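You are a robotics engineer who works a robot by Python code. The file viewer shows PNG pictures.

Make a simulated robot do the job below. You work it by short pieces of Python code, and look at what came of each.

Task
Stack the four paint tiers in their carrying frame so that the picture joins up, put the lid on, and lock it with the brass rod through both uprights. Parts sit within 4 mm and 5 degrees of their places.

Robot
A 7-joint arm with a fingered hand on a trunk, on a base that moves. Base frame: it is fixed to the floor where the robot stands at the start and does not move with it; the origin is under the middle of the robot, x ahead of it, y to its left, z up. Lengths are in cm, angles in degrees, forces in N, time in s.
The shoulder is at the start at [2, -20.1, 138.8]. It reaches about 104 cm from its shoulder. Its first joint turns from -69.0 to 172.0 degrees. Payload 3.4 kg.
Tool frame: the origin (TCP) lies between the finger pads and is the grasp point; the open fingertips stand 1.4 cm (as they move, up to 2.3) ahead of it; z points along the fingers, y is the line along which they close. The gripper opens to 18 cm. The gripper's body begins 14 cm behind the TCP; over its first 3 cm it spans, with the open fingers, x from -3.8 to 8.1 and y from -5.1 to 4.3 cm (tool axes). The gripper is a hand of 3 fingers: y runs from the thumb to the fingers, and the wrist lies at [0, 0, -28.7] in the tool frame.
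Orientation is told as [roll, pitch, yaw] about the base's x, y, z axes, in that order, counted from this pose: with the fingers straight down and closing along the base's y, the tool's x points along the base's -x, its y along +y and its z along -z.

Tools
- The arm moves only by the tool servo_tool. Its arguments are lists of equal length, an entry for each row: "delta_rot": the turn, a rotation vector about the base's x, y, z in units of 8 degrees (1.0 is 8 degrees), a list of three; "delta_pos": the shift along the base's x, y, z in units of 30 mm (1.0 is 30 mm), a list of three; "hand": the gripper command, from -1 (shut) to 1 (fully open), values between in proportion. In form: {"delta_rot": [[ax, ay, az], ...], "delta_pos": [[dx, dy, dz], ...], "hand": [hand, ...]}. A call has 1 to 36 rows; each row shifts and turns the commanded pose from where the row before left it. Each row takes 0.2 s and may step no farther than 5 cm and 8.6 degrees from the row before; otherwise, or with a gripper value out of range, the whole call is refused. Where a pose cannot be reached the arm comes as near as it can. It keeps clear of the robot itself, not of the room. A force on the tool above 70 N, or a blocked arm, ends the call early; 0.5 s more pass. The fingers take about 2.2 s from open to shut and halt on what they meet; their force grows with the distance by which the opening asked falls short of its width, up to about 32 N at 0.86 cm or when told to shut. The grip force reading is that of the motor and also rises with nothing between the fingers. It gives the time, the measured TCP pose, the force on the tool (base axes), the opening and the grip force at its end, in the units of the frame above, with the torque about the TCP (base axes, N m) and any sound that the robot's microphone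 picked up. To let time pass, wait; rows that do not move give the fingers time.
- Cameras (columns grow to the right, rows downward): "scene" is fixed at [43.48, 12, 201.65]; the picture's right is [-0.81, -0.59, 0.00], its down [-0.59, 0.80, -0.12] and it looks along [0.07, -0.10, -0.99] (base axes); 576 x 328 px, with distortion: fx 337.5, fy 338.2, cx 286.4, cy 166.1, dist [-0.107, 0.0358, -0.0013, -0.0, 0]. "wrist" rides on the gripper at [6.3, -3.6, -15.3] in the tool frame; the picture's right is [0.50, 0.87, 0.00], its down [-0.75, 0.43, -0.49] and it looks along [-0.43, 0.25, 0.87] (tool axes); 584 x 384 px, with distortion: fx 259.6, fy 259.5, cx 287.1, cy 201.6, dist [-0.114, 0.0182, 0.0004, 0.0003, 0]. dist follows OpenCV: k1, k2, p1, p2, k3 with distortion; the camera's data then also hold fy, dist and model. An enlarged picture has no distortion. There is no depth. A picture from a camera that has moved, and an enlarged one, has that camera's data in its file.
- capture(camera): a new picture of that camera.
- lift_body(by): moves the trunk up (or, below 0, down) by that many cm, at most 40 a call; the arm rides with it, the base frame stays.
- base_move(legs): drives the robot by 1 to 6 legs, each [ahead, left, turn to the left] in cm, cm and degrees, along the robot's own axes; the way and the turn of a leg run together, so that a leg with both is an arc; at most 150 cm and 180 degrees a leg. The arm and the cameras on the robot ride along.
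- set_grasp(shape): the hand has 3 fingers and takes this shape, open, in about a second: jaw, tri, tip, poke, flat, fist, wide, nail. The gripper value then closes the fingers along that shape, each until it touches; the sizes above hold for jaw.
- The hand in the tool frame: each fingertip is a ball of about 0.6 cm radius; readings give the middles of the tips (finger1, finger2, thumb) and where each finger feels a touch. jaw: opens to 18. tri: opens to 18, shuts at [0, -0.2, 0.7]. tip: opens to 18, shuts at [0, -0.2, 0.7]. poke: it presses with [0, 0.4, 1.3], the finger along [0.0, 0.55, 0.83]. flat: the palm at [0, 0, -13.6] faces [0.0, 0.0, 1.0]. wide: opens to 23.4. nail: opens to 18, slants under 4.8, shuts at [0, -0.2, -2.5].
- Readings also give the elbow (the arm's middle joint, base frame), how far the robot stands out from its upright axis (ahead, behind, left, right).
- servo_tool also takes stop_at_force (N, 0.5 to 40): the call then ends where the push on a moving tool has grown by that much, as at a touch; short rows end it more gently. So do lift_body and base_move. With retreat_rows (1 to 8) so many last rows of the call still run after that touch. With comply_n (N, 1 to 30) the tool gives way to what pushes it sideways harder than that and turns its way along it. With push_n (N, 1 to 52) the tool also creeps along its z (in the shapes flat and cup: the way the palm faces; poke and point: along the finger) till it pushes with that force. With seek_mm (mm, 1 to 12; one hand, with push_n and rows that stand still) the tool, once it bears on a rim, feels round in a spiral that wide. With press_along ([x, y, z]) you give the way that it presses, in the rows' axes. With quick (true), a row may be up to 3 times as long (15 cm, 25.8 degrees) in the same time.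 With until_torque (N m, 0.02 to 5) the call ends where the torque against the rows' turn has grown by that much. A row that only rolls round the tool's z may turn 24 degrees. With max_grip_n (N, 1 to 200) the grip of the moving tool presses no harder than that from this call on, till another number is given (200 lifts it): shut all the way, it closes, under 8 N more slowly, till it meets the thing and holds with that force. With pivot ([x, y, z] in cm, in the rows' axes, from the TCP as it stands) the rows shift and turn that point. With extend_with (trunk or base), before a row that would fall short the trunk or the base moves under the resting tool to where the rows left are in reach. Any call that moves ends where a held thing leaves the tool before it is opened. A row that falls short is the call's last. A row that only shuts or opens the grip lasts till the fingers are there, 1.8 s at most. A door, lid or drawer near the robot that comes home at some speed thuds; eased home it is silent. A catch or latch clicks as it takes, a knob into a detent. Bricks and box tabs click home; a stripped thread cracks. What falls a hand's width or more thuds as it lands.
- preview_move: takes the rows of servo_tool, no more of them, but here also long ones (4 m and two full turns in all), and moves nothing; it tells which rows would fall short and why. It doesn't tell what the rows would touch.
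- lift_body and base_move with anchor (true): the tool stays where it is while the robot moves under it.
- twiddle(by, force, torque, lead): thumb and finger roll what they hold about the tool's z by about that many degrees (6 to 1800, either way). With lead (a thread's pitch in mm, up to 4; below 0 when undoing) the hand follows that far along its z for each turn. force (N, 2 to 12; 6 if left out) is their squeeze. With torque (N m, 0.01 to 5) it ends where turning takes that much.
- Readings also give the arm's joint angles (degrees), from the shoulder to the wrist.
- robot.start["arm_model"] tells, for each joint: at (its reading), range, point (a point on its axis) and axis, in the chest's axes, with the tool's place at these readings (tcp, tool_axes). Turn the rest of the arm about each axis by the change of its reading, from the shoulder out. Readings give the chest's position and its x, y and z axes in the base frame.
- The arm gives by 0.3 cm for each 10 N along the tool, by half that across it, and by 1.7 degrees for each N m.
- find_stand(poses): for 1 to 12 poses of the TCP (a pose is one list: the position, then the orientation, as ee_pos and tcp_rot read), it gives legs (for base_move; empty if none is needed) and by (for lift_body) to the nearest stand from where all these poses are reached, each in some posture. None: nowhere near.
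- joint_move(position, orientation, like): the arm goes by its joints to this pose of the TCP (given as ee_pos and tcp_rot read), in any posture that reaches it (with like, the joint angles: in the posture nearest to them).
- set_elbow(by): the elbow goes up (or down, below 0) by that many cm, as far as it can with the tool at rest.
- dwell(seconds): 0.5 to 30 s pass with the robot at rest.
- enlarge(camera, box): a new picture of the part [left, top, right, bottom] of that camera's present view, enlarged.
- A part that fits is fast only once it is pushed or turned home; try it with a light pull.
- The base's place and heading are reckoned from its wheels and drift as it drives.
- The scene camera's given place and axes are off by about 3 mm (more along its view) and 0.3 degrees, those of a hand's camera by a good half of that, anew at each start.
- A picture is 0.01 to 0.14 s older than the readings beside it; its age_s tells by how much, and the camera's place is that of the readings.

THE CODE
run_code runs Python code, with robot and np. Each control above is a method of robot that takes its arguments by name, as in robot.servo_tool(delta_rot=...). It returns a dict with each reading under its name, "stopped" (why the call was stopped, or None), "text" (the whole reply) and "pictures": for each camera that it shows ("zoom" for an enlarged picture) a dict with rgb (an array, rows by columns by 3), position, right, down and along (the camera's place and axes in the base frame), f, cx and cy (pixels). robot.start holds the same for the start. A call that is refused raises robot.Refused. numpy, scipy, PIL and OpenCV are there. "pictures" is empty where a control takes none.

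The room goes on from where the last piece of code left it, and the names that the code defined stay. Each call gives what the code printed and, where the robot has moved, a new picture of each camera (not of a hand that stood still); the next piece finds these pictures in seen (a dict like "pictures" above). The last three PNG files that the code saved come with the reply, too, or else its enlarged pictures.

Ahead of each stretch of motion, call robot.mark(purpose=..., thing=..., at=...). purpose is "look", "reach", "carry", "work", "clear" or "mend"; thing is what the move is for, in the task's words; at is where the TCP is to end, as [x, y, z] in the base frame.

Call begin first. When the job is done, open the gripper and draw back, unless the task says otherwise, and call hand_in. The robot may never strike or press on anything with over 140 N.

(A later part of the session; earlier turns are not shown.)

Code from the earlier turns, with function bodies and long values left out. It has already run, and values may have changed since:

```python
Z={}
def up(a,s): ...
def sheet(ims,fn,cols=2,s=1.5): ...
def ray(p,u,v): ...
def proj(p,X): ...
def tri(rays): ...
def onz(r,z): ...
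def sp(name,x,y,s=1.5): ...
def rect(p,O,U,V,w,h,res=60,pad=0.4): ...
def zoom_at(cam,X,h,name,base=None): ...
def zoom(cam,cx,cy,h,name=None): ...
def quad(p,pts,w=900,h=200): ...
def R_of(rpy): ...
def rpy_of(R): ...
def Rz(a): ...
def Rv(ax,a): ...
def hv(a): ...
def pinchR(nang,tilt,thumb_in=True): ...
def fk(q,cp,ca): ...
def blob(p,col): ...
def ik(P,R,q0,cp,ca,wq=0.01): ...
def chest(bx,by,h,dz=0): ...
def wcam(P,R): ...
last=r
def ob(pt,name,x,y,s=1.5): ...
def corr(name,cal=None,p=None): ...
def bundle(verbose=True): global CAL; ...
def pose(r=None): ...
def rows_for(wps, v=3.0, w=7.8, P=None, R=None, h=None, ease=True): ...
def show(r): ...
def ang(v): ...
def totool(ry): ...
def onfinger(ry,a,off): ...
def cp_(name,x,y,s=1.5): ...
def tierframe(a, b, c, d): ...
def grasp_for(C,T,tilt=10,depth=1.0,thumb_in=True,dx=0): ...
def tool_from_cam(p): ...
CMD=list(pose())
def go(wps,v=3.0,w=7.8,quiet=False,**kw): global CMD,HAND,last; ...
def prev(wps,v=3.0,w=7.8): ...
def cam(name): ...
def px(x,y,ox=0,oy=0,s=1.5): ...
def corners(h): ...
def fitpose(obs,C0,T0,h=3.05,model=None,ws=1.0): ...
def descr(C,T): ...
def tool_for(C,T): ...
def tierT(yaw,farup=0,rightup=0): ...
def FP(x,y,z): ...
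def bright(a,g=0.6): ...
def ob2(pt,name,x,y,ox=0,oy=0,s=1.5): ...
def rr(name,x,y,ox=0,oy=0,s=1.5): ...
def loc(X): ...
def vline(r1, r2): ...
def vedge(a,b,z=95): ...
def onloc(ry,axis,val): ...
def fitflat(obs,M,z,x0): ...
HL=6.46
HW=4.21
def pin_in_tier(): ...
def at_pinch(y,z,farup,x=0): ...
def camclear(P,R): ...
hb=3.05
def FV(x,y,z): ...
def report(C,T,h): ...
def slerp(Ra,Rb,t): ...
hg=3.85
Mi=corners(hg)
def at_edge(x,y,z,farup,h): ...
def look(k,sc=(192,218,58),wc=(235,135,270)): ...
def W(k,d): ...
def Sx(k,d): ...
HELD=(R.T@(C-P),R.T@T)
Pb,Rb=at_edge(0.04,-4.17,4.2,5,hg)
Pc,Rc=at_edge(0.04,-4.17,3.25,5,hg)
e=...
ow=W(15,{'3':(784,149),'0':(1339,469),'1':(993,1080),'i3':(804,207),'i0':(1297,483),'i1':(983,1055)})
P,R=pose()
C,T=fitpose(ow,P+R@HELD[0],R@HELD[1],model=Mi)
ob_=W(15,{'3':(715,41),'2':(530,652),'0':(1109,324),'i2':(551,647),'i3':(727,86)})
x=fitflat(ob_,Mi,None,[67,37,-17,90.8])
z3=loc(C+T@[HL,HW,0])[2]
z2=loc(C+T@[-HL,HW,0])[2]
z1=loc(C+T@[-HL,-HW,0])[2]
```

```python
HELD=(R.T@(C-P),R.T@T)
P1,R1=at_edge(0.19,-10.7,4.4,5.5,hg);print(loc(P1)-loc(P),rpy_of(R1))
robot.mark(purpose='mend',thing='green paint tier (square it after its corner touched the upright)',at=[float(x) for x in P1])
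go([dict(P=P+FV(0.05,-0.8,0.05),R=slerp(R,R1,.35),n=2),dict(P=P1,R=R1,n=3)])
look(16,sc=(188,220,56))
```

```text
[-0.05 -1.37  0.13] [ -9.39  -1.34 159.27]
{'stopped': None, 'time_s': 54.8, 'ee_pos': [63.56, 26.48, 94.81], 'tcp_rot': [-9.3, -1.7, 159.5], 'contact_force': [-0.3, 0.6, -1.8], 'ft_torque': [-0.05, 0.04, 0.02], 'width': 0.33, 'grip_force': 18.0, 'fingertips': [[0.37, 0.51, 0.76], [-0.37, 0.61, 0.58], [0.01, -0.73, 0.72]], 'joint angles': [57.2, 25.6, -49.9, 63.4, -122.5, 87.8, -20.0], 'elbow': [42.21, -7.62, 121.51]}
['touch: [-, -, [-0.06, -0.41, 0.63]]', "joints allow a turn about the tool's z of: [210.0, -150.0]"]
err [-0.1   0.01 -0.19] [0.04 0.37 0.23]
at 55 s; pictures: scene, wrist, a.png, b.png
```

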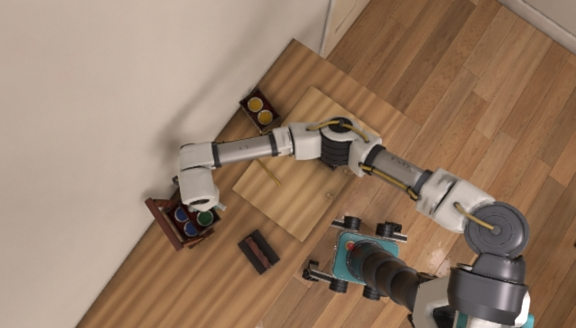

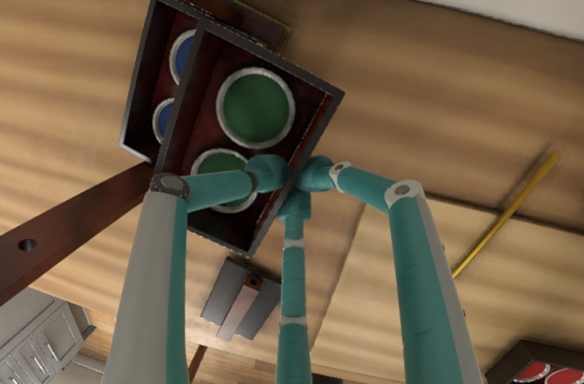

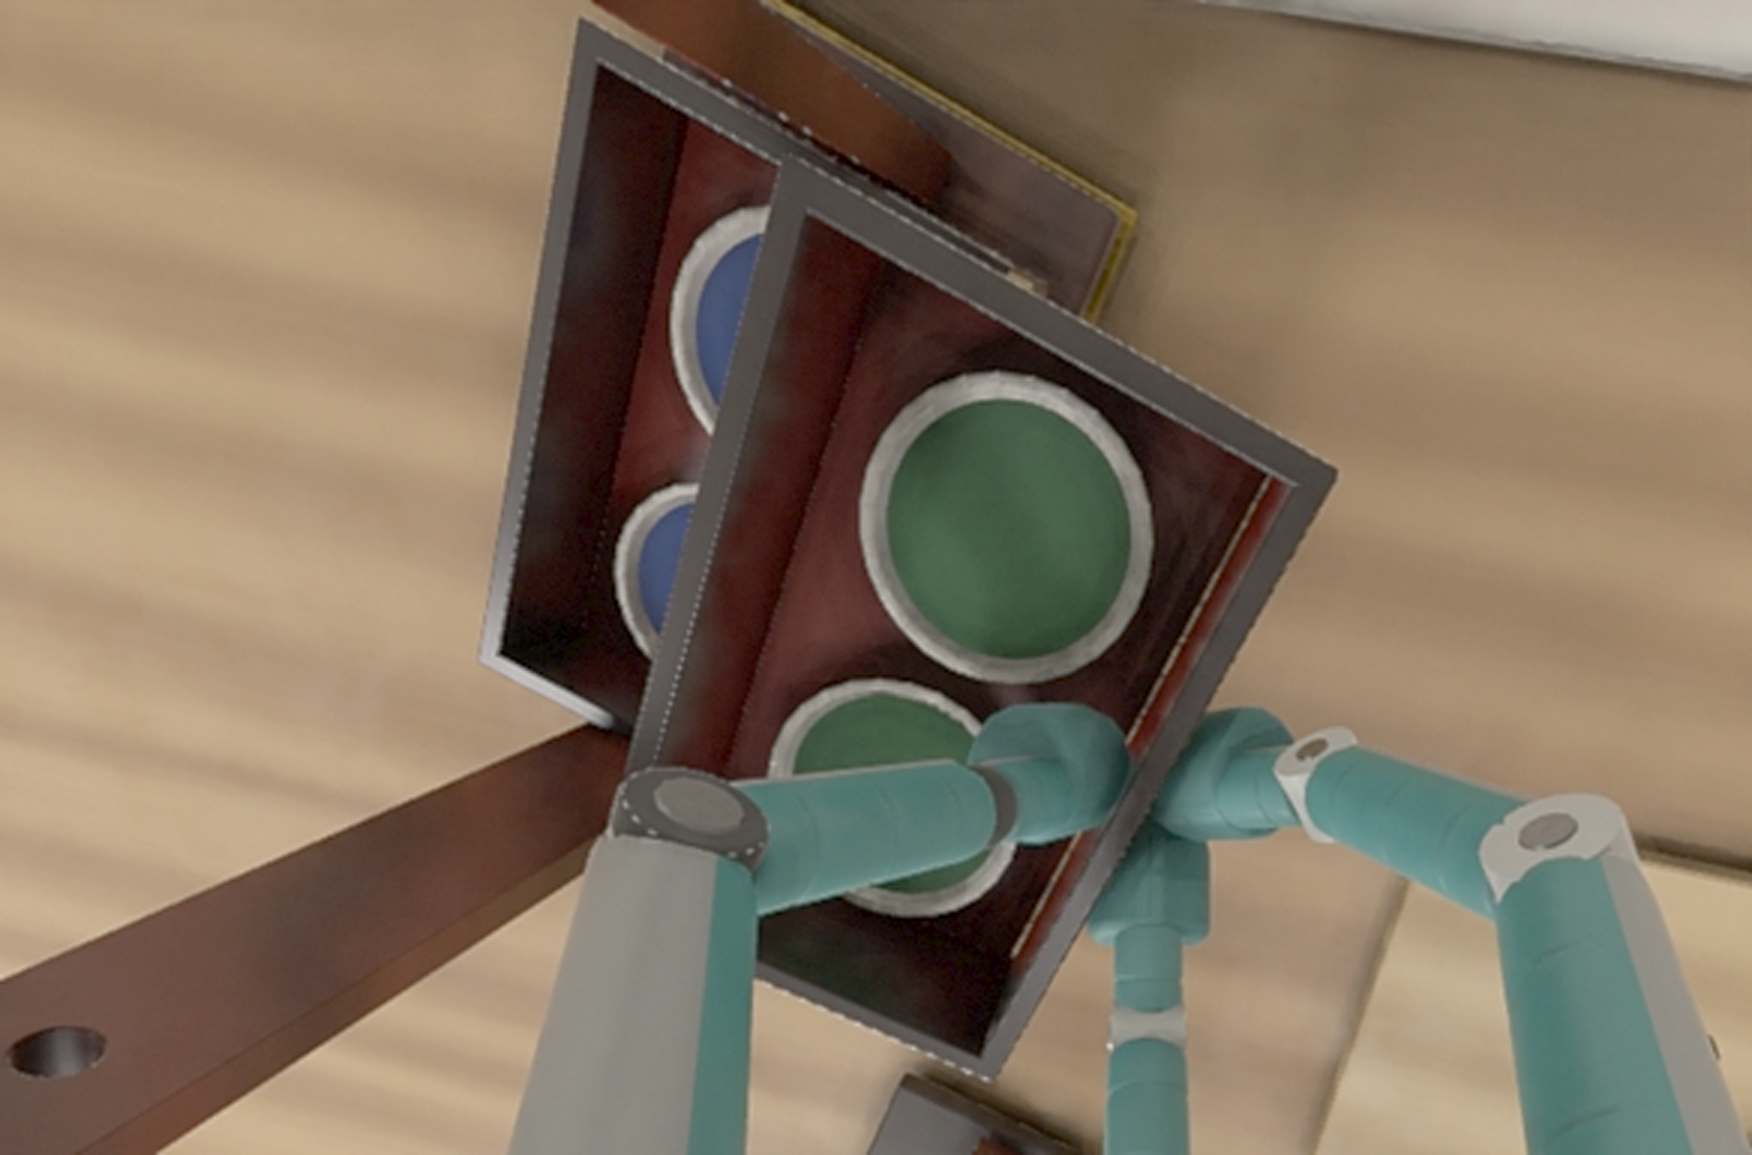

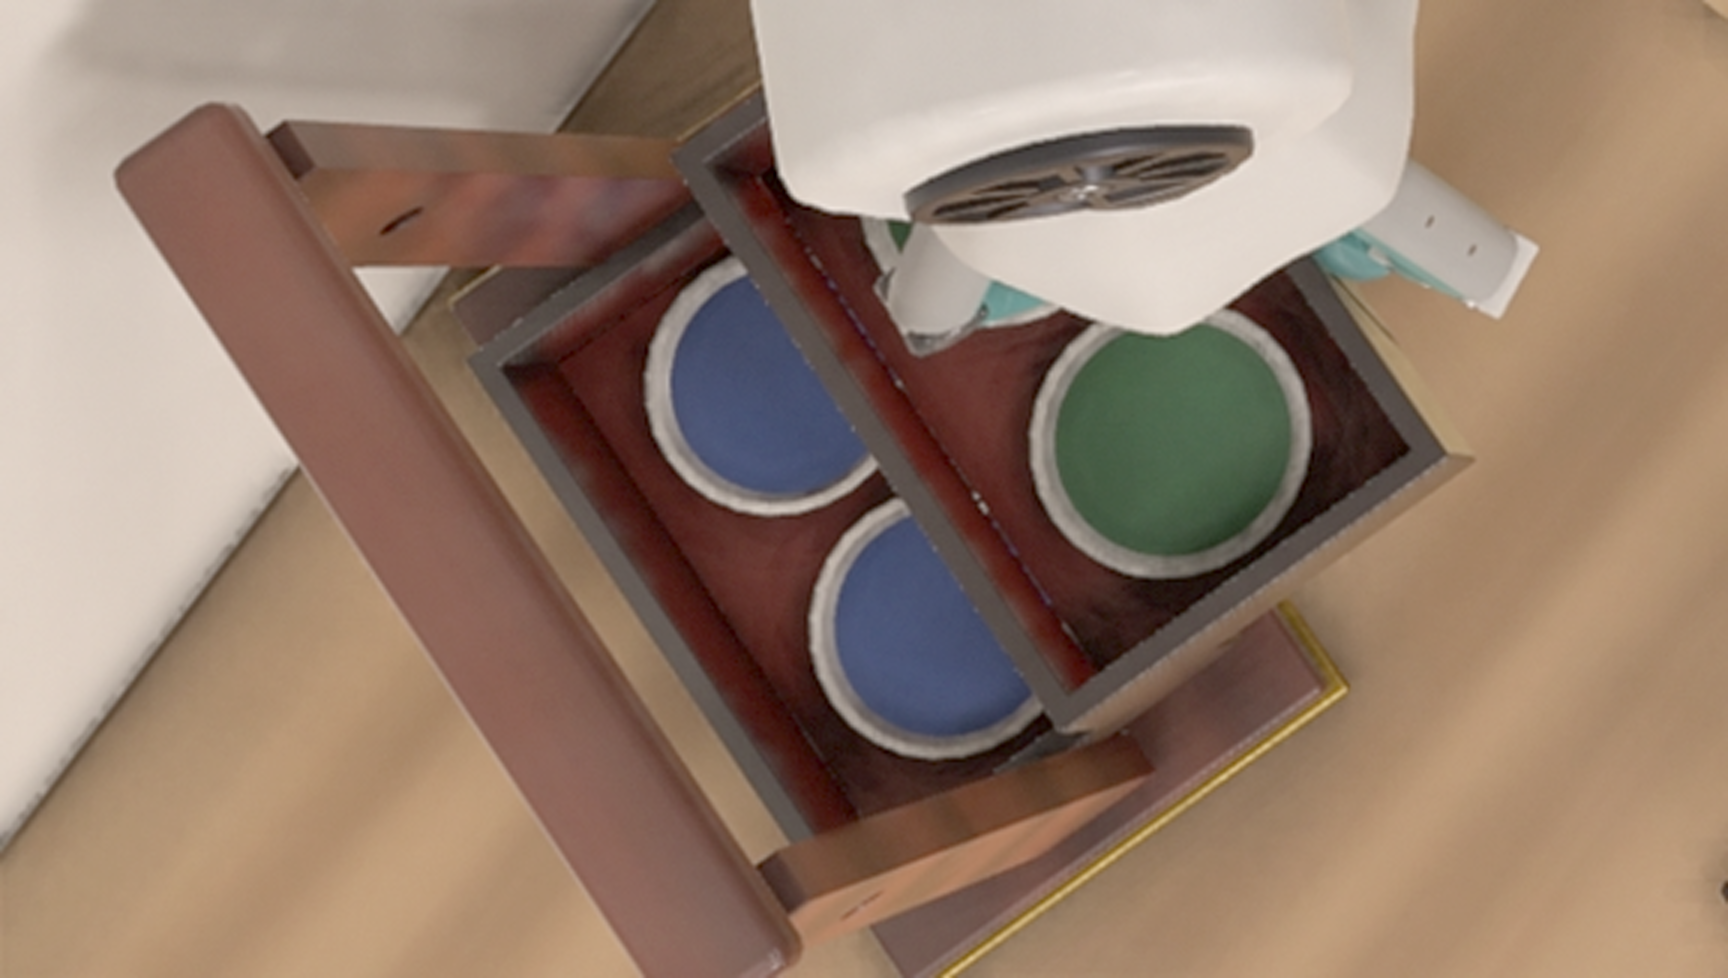

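```python
ow=W(16,{'3':(784,149),'0':(1339,469),'1':(993,1080),'i3':(804,207),'i0':(1297,483),'i1':(983,1055)})
P,R=pose();C,T=fitpose(ow,P+R@HELD[0],R@HELD[1],model=Mi);report(C,T,hg)
ob_=W(16,{'3':(580,15),'2':(478,660),'0':(1013,266),'i2':(498,654),'i3':(594,60)})
x=fitflat(ob_,Mi,None,[67,37,-17,90.8]);print('blue',loc([x[0],x[1],x[3]]))
Cb_,Tb_=fitpose(ob_,np.array([x[0],x[1],x[3]]),Rz(x[2]),model=Mi);report(Cb_,Tb_,hb)
print('green corners in blue frame',[(Tb_.T@(C+T@[a*HL,b*HW,c]-Cb_)).round(2).tolist() for a,b,c in[(1,1,0),(1,1,-hg),(1,-1,0),(1,-1,-hg)]])
z3=loc(C+T@[HL,HW,0])[2];z2=loc(C+T@[-HL,HW,0])[2];z1=loc(C+T@[-HL,-HW,0])[2]
print('scene green',onloc(rr('s16',669,153,s=3),2,z3),onloc(rr('s16',1059,733,s=3),2,z2),onloc(rr('s16',1450,454,s=3),2,z1),'b1',onloc(rr('s16',1476,459,s=3),2,z1-hg),'b2',onloc(rr('s16',1086,735,s=3),2,z2-hg))
print('scene blue',onloc(rr('s12',466,361,s=3),2,3.35),onloc(rr('s12',1204,647,s=3),2,3.35),onloc(rr('s12',833,103,s=3),2,3.35))
print('cam',loc(cam('w16')['position']))
```

```text
fit rms 0.017 max 0.03
C [64.9  30.5  95.84] yaw -16.8  far-up 5.4  right-up -0.5 | frame [-0.04 -6.69  8.39]
  bottom corners [[-6.52, -10.53, 4.21], [6.4, -10.49, 4.1], [6.37, -2.11, 4.9], [-6.55, -2.15, 5.01]]
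rms 0.05 [ 67.    36.96 -17.15  90.8 ]
blue [0.08 0.11 3.35]
fit rms 0.04 max 0.088
C [67.01 37.01 90.54] yaw -17.0  far-up 2.8  right-up -0.0 | frame [0.08 0.17 3.09]
  bottom corners [[-6.38, -3.89, -0.16], [6.54, -3.89, -0.17], [6.53, 4.52, 0.24], [-6.39, 4.52, 0.25]]
green corners in blue frame [[6.33, -2.36, 5.77], [6.3, -2.18, 1.92], [6.35, -10.77, 5.38], [6.32, -10.59, 1.53]]
scene green [ 6.31 -2.66  8.73] [-6.61 -2.63  8.84] [ -6.58 -11.09   8.04] b1 [ -6.62 -10.76   4.19] b2 [-6.61 -2.03  4.99]
scene blue [6.4  4.11 3.35] [-6.43 -4.37  3.35] [ 6.37 -4.38  3.35]
cam [ 6.62 -9.83 22.88]
at 55 s; pictures: none, as the robot has not moved
```

```python
HELD=(R.T@(C-P),R.T@T)
P0,R0_=P.copy(),R.copy()
xt=loc(P0)[0]+0.15
robot.mark(purpose='carry',thing='green paint tier onto the blue one',at=[float(x) for x in P0+FV(.15,6.37,-.8)])
Rn=Rz(-0.2)@Rv(FV(0,-1,0),0.4)@CMD[1]
go([dict(P=CMD[0]+FV(0.18,0.35,0.1),R=Rn,n=2)],quiet=True)
ex=xt-loc(pose()[0])[0];print('ex',ex,loc(pose()[0])-loc(P0))
if abs(ex)<0.1:
    Pb=CMD[0]+FV(ex*.7,loc(P0)[1]+6.37-loc(CMD[0])[1],-0.05)
    go([dict(P=CMD[0]+FV(ex*.7,.9,0),n=3),dict(P=Pb,n=9)],stop_at_force=3)
    P,R=pose();print(loc(P)-loc(P0));report(P+R@HELD[0],R@HELD[1],hg)
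look(17,sc=(188,220,56))
```

```text
err [-0.03  0.03 -0.29] [-0.11  0.32 -0.07]
ex -0.09699515317023602 [0.25 0.39 0.  ]
{'stopped': None, 'time_s': 58.7, 'ee_pos': [65.7, 32.35, 94.81], 'tcp_rot': [-9.2, -1.2, 159.0], 'contact_force': [-0.1, 0.7, -1.4], 'ft_torque': [-0.07, 0.02, -0.02], 'width': 0.33, 'grip_force': 18.4, 'fingertips': [[0.37, 0.51, 0.76], [-0.37, 0.61, 0.58], [0.01, -0.73, 0.72]], 'joint angles': [62.5, 16.1, -51.2, 48.7, -125.0, 84.7, -22.6], 'elbow': [42.51, -0.58, 123.4]}
['touch: [-, -, [0.02, -0.44, 0.59]]', "joints allow a turn about the tool's z of: [210.0, -150.0]"]
err [ 0.07 -0.16 -0.24] [-0.11  0.32 -0.07]
[0.33 6.24 0.  ]
C [67.06 36.36 95.83] yaw -17.3  far-up 5.3  right-up -0.0 | frame [ 0.32 -0.44  8.38]
  bottom corners [[-6.16, -4.25, 4.16], [6.76, -4.31, 4.15], [6.8, 4.07, 4.93], [-6.12, 4.14, 4.94]]
at 59 s; pictures: scene, wrist, a.png, b.png
```

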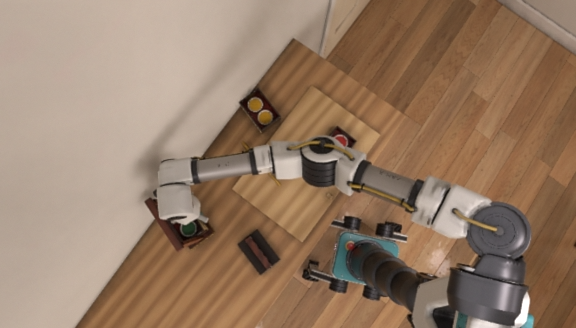

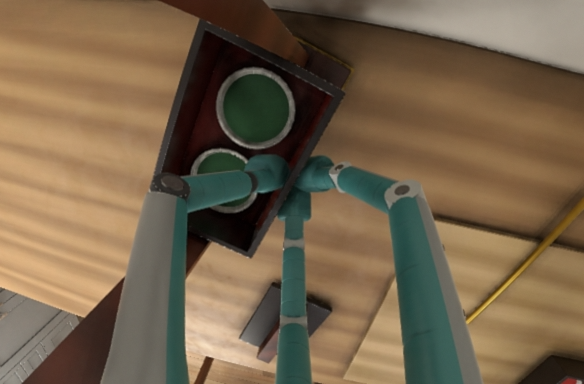

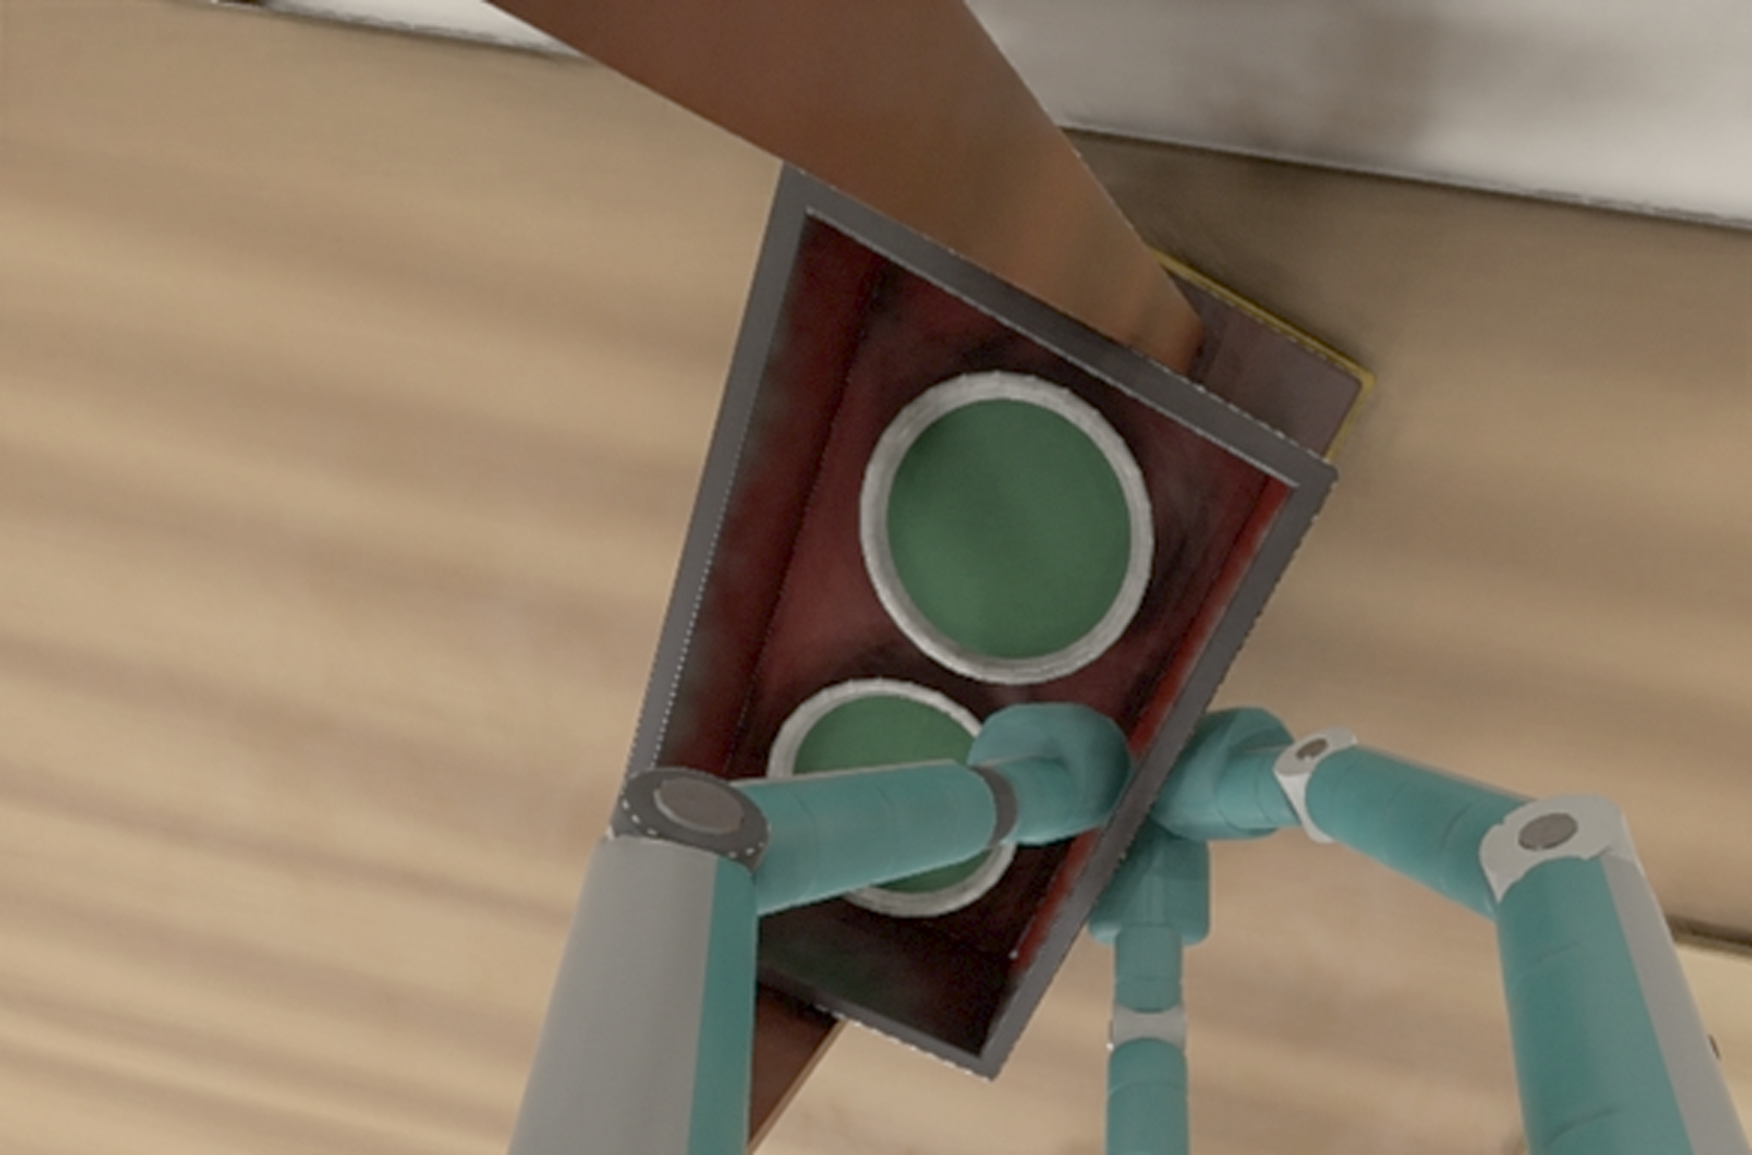

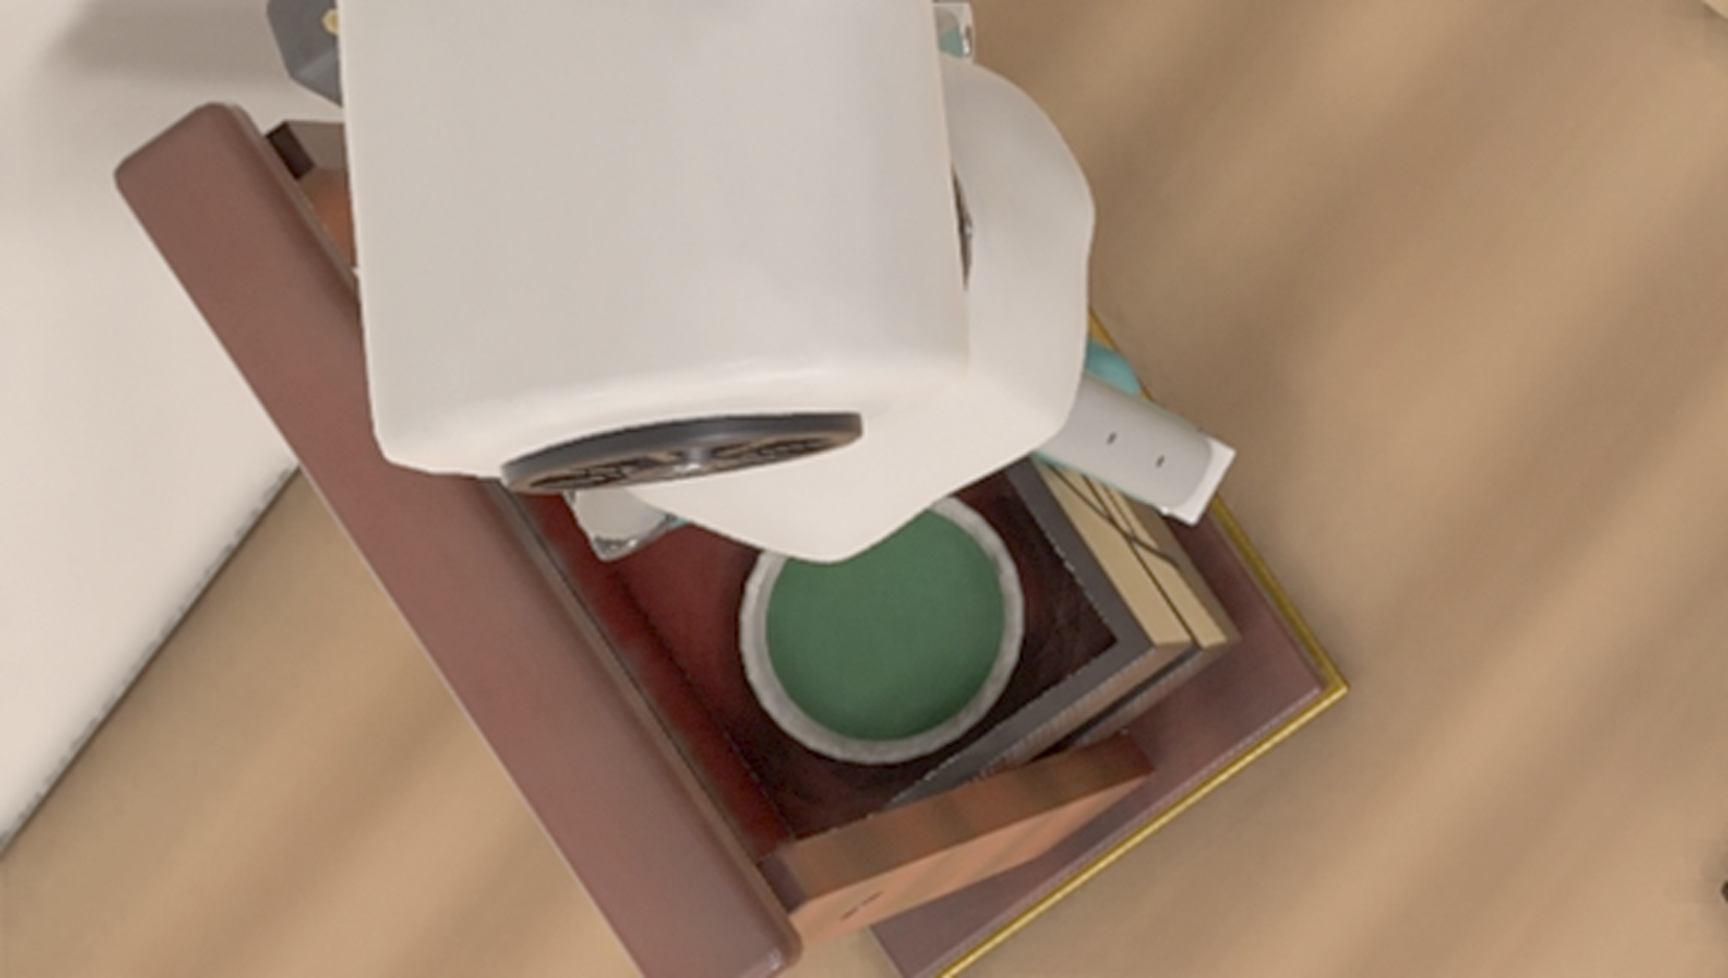

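```python
g=onloc(rr('s17',1192,643,s=3),2,4.16);b=onloc(rr('s17',1204,647,s=3),2,3.35);print(g,b,g-b)
d=b-g
tgt=pose()[0]+FV(d[0],d[1],0)
e=pose()[0]-CMD[0]
go([dict(P=CMD[0]+FV(d[0],d[1],-0.15),n=1),dict(P=CMD[0]+FV(d[0],d[1],-1.0),n=4)],stop_at_force=2.5)
P,R=pose();report(P+R@HELD[0],R@HELD[1],hg)
look(18,sc=(188,220,56))
```

```text
[-6.3  -4.41  4.16] [-6.43 -4.37  3.35] [ 0.13 -0.04  0.81]
{'stopped': None, 'time_s': 60.2, 'ee_pos': [65.53, 32.51, 93.9], 'tcp_rot': [-9.2, -1.2, 159.0], 'contact_force': [-0.2, -0.2, -1.0], 'ft_torque': [-0.03, 0.04, 0.0], 'width': 0.33, 'grip_force': 17.8, 'fingertips': [[0.37, 0.51, 0.76], [-0.37, 0.61, 0.58], [0.01, -0.73, 0.72]], 'joint angles': [62.0, 15.8, -51.4, 48.2, -125.2, 83.7, -22.8], 'elbow': [42.36, -0.33, 122.85]}
['touch: [-, -, [0.02, -0.42, 0.55]]', "joints allow a turn about the tool's z of: [210.0, -150.0]"]
err [ 0.01 -0.08 -0.15] [-0.11  0.32 -0.07]
C [66.89 36.52 94.92] yaw -17.3  far-up 5.3  right-up -0.0 | frame [ 0.11 -0.34  7.47]
  bottom corners [[-6.37, -4.14, 3.25], [6.55, -4.21, 3.24], [6.59, 4.17, 4.02], [-6.33, 4.24, 4.03]]
at 60 s; pictures: scene, wrist, a.png, b.png
```

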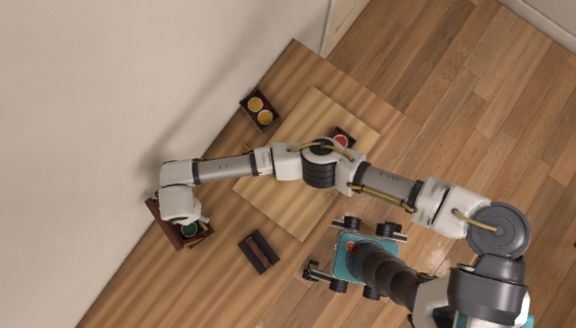

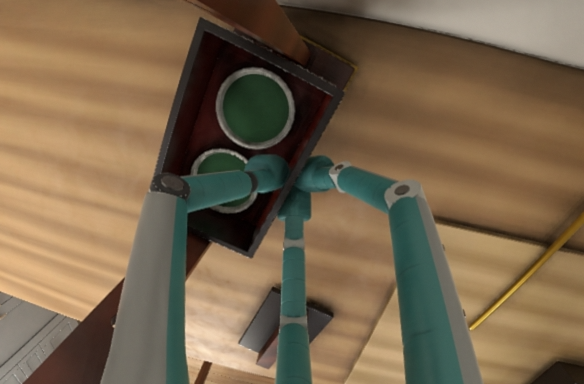

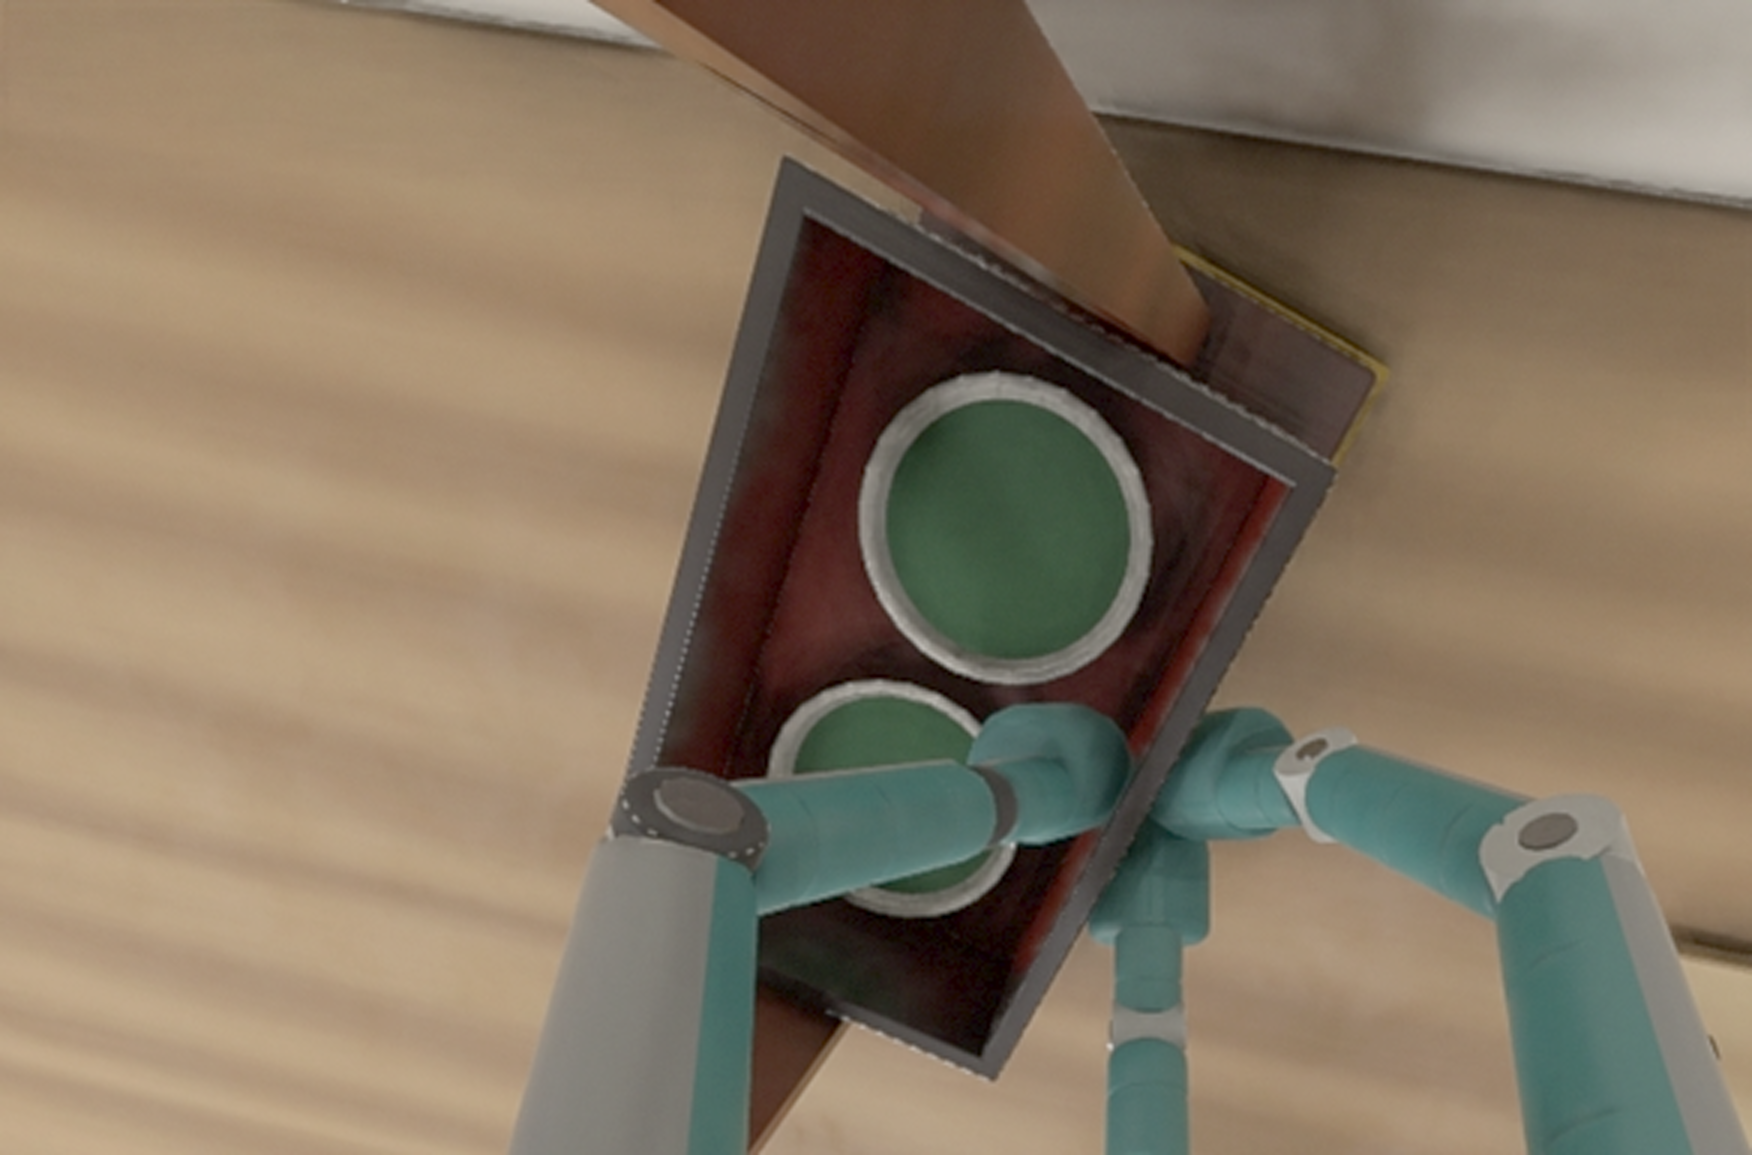

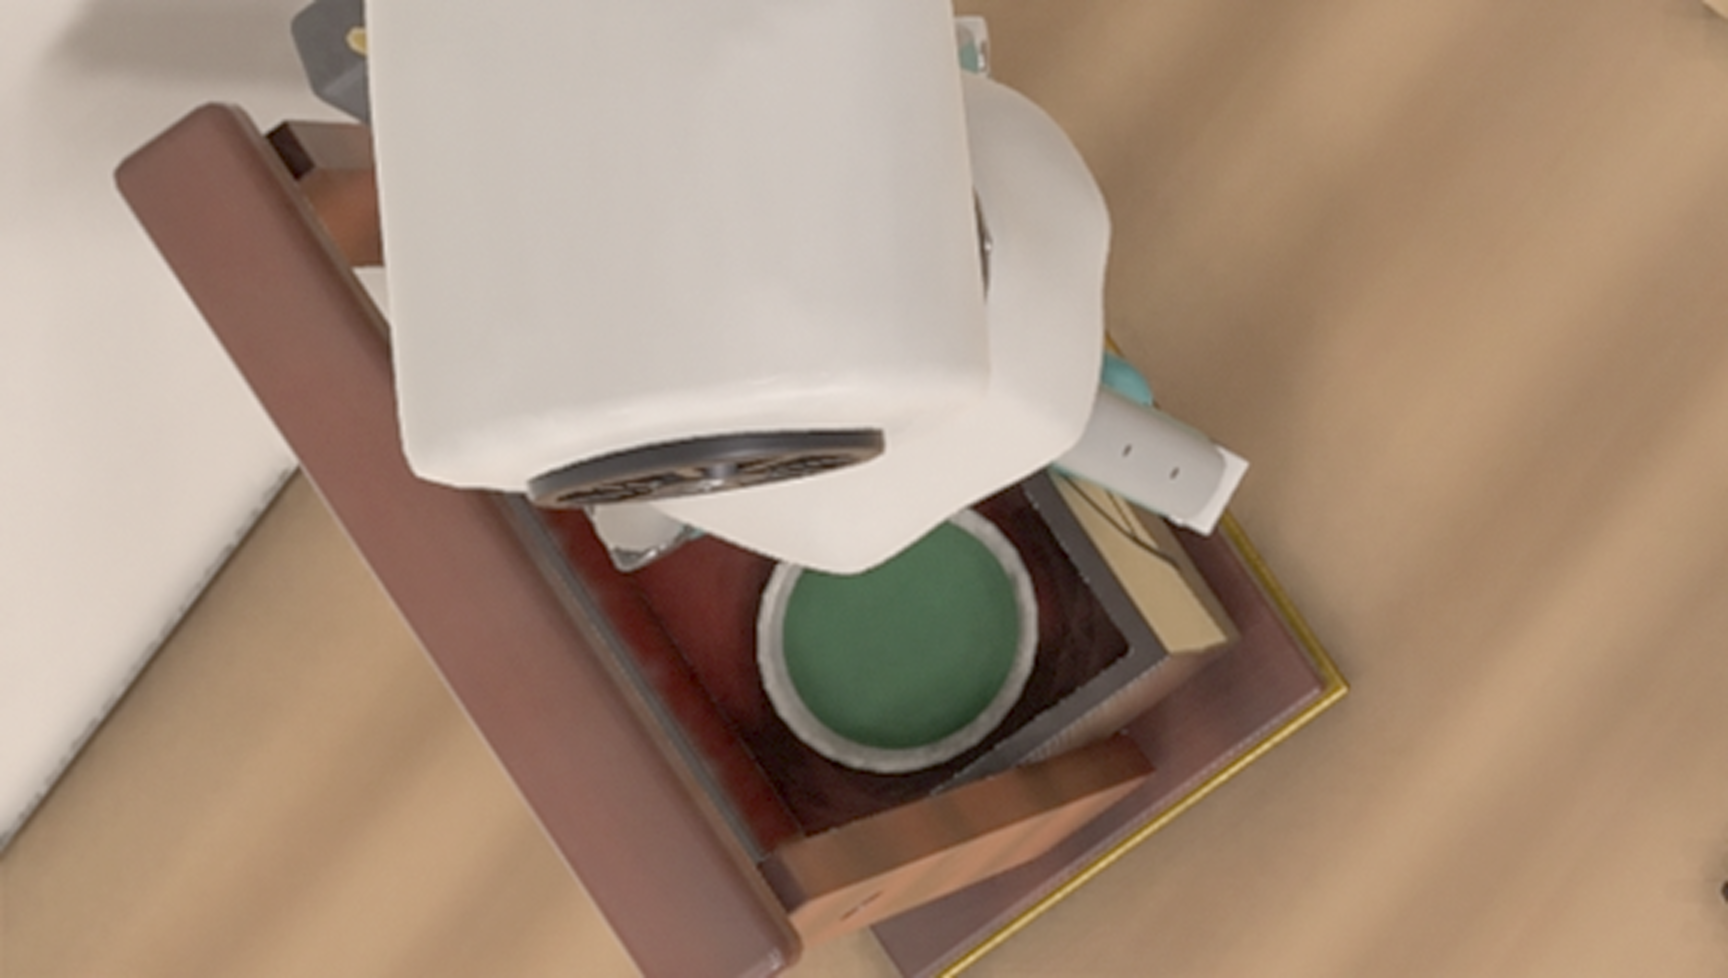

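```python
go([dict(n=2)],max_grip_n=6,quiet=True)
robot.mark(purpose='clear',thing='green paint tier',at=[float(x) for x in CMD[0]])
go([dict(P=CMD[0]+FV(0,0.15,0),h=-0.72,n=1),dict(n=1)],max_grip_n=200)
look(19,sc=(188,220,56))
```

```text
err [ 0.   -0.05 -0.15] [-0.02  0.29 -0.07]
{'stopped': None, 'time_s': 62.8, 'ee_pos': [65.57, 32.56, 93.88], 'tcp_rot': [-9.3, -1.2, 159.0], 'contact_force': [0.0, -0.2, 0.0], 'ft_torque': [0.01, -0.01, -0.02], 'width': 2.07, 'grip_force': 0.0, 'fingertips': [[1.39, 0.86, 0.73], [-1.17, 0.83, 0.65], [0.04, -1.79, 0.76]], 'joint angles': [61.9, 15.9, -51.4, 48.2, -125.2, 83.6, -22.8], 'elbow': [42.16, -0.49, 123.07]}
["joints allow a turn about the tool's z of: [210.0, -150.0]"]
err [ 0.01 -0.17 -0.17] [-0.02  0.29 -0.07]
at 63 s; pictures: scene, wrist, a.png, b.png
```

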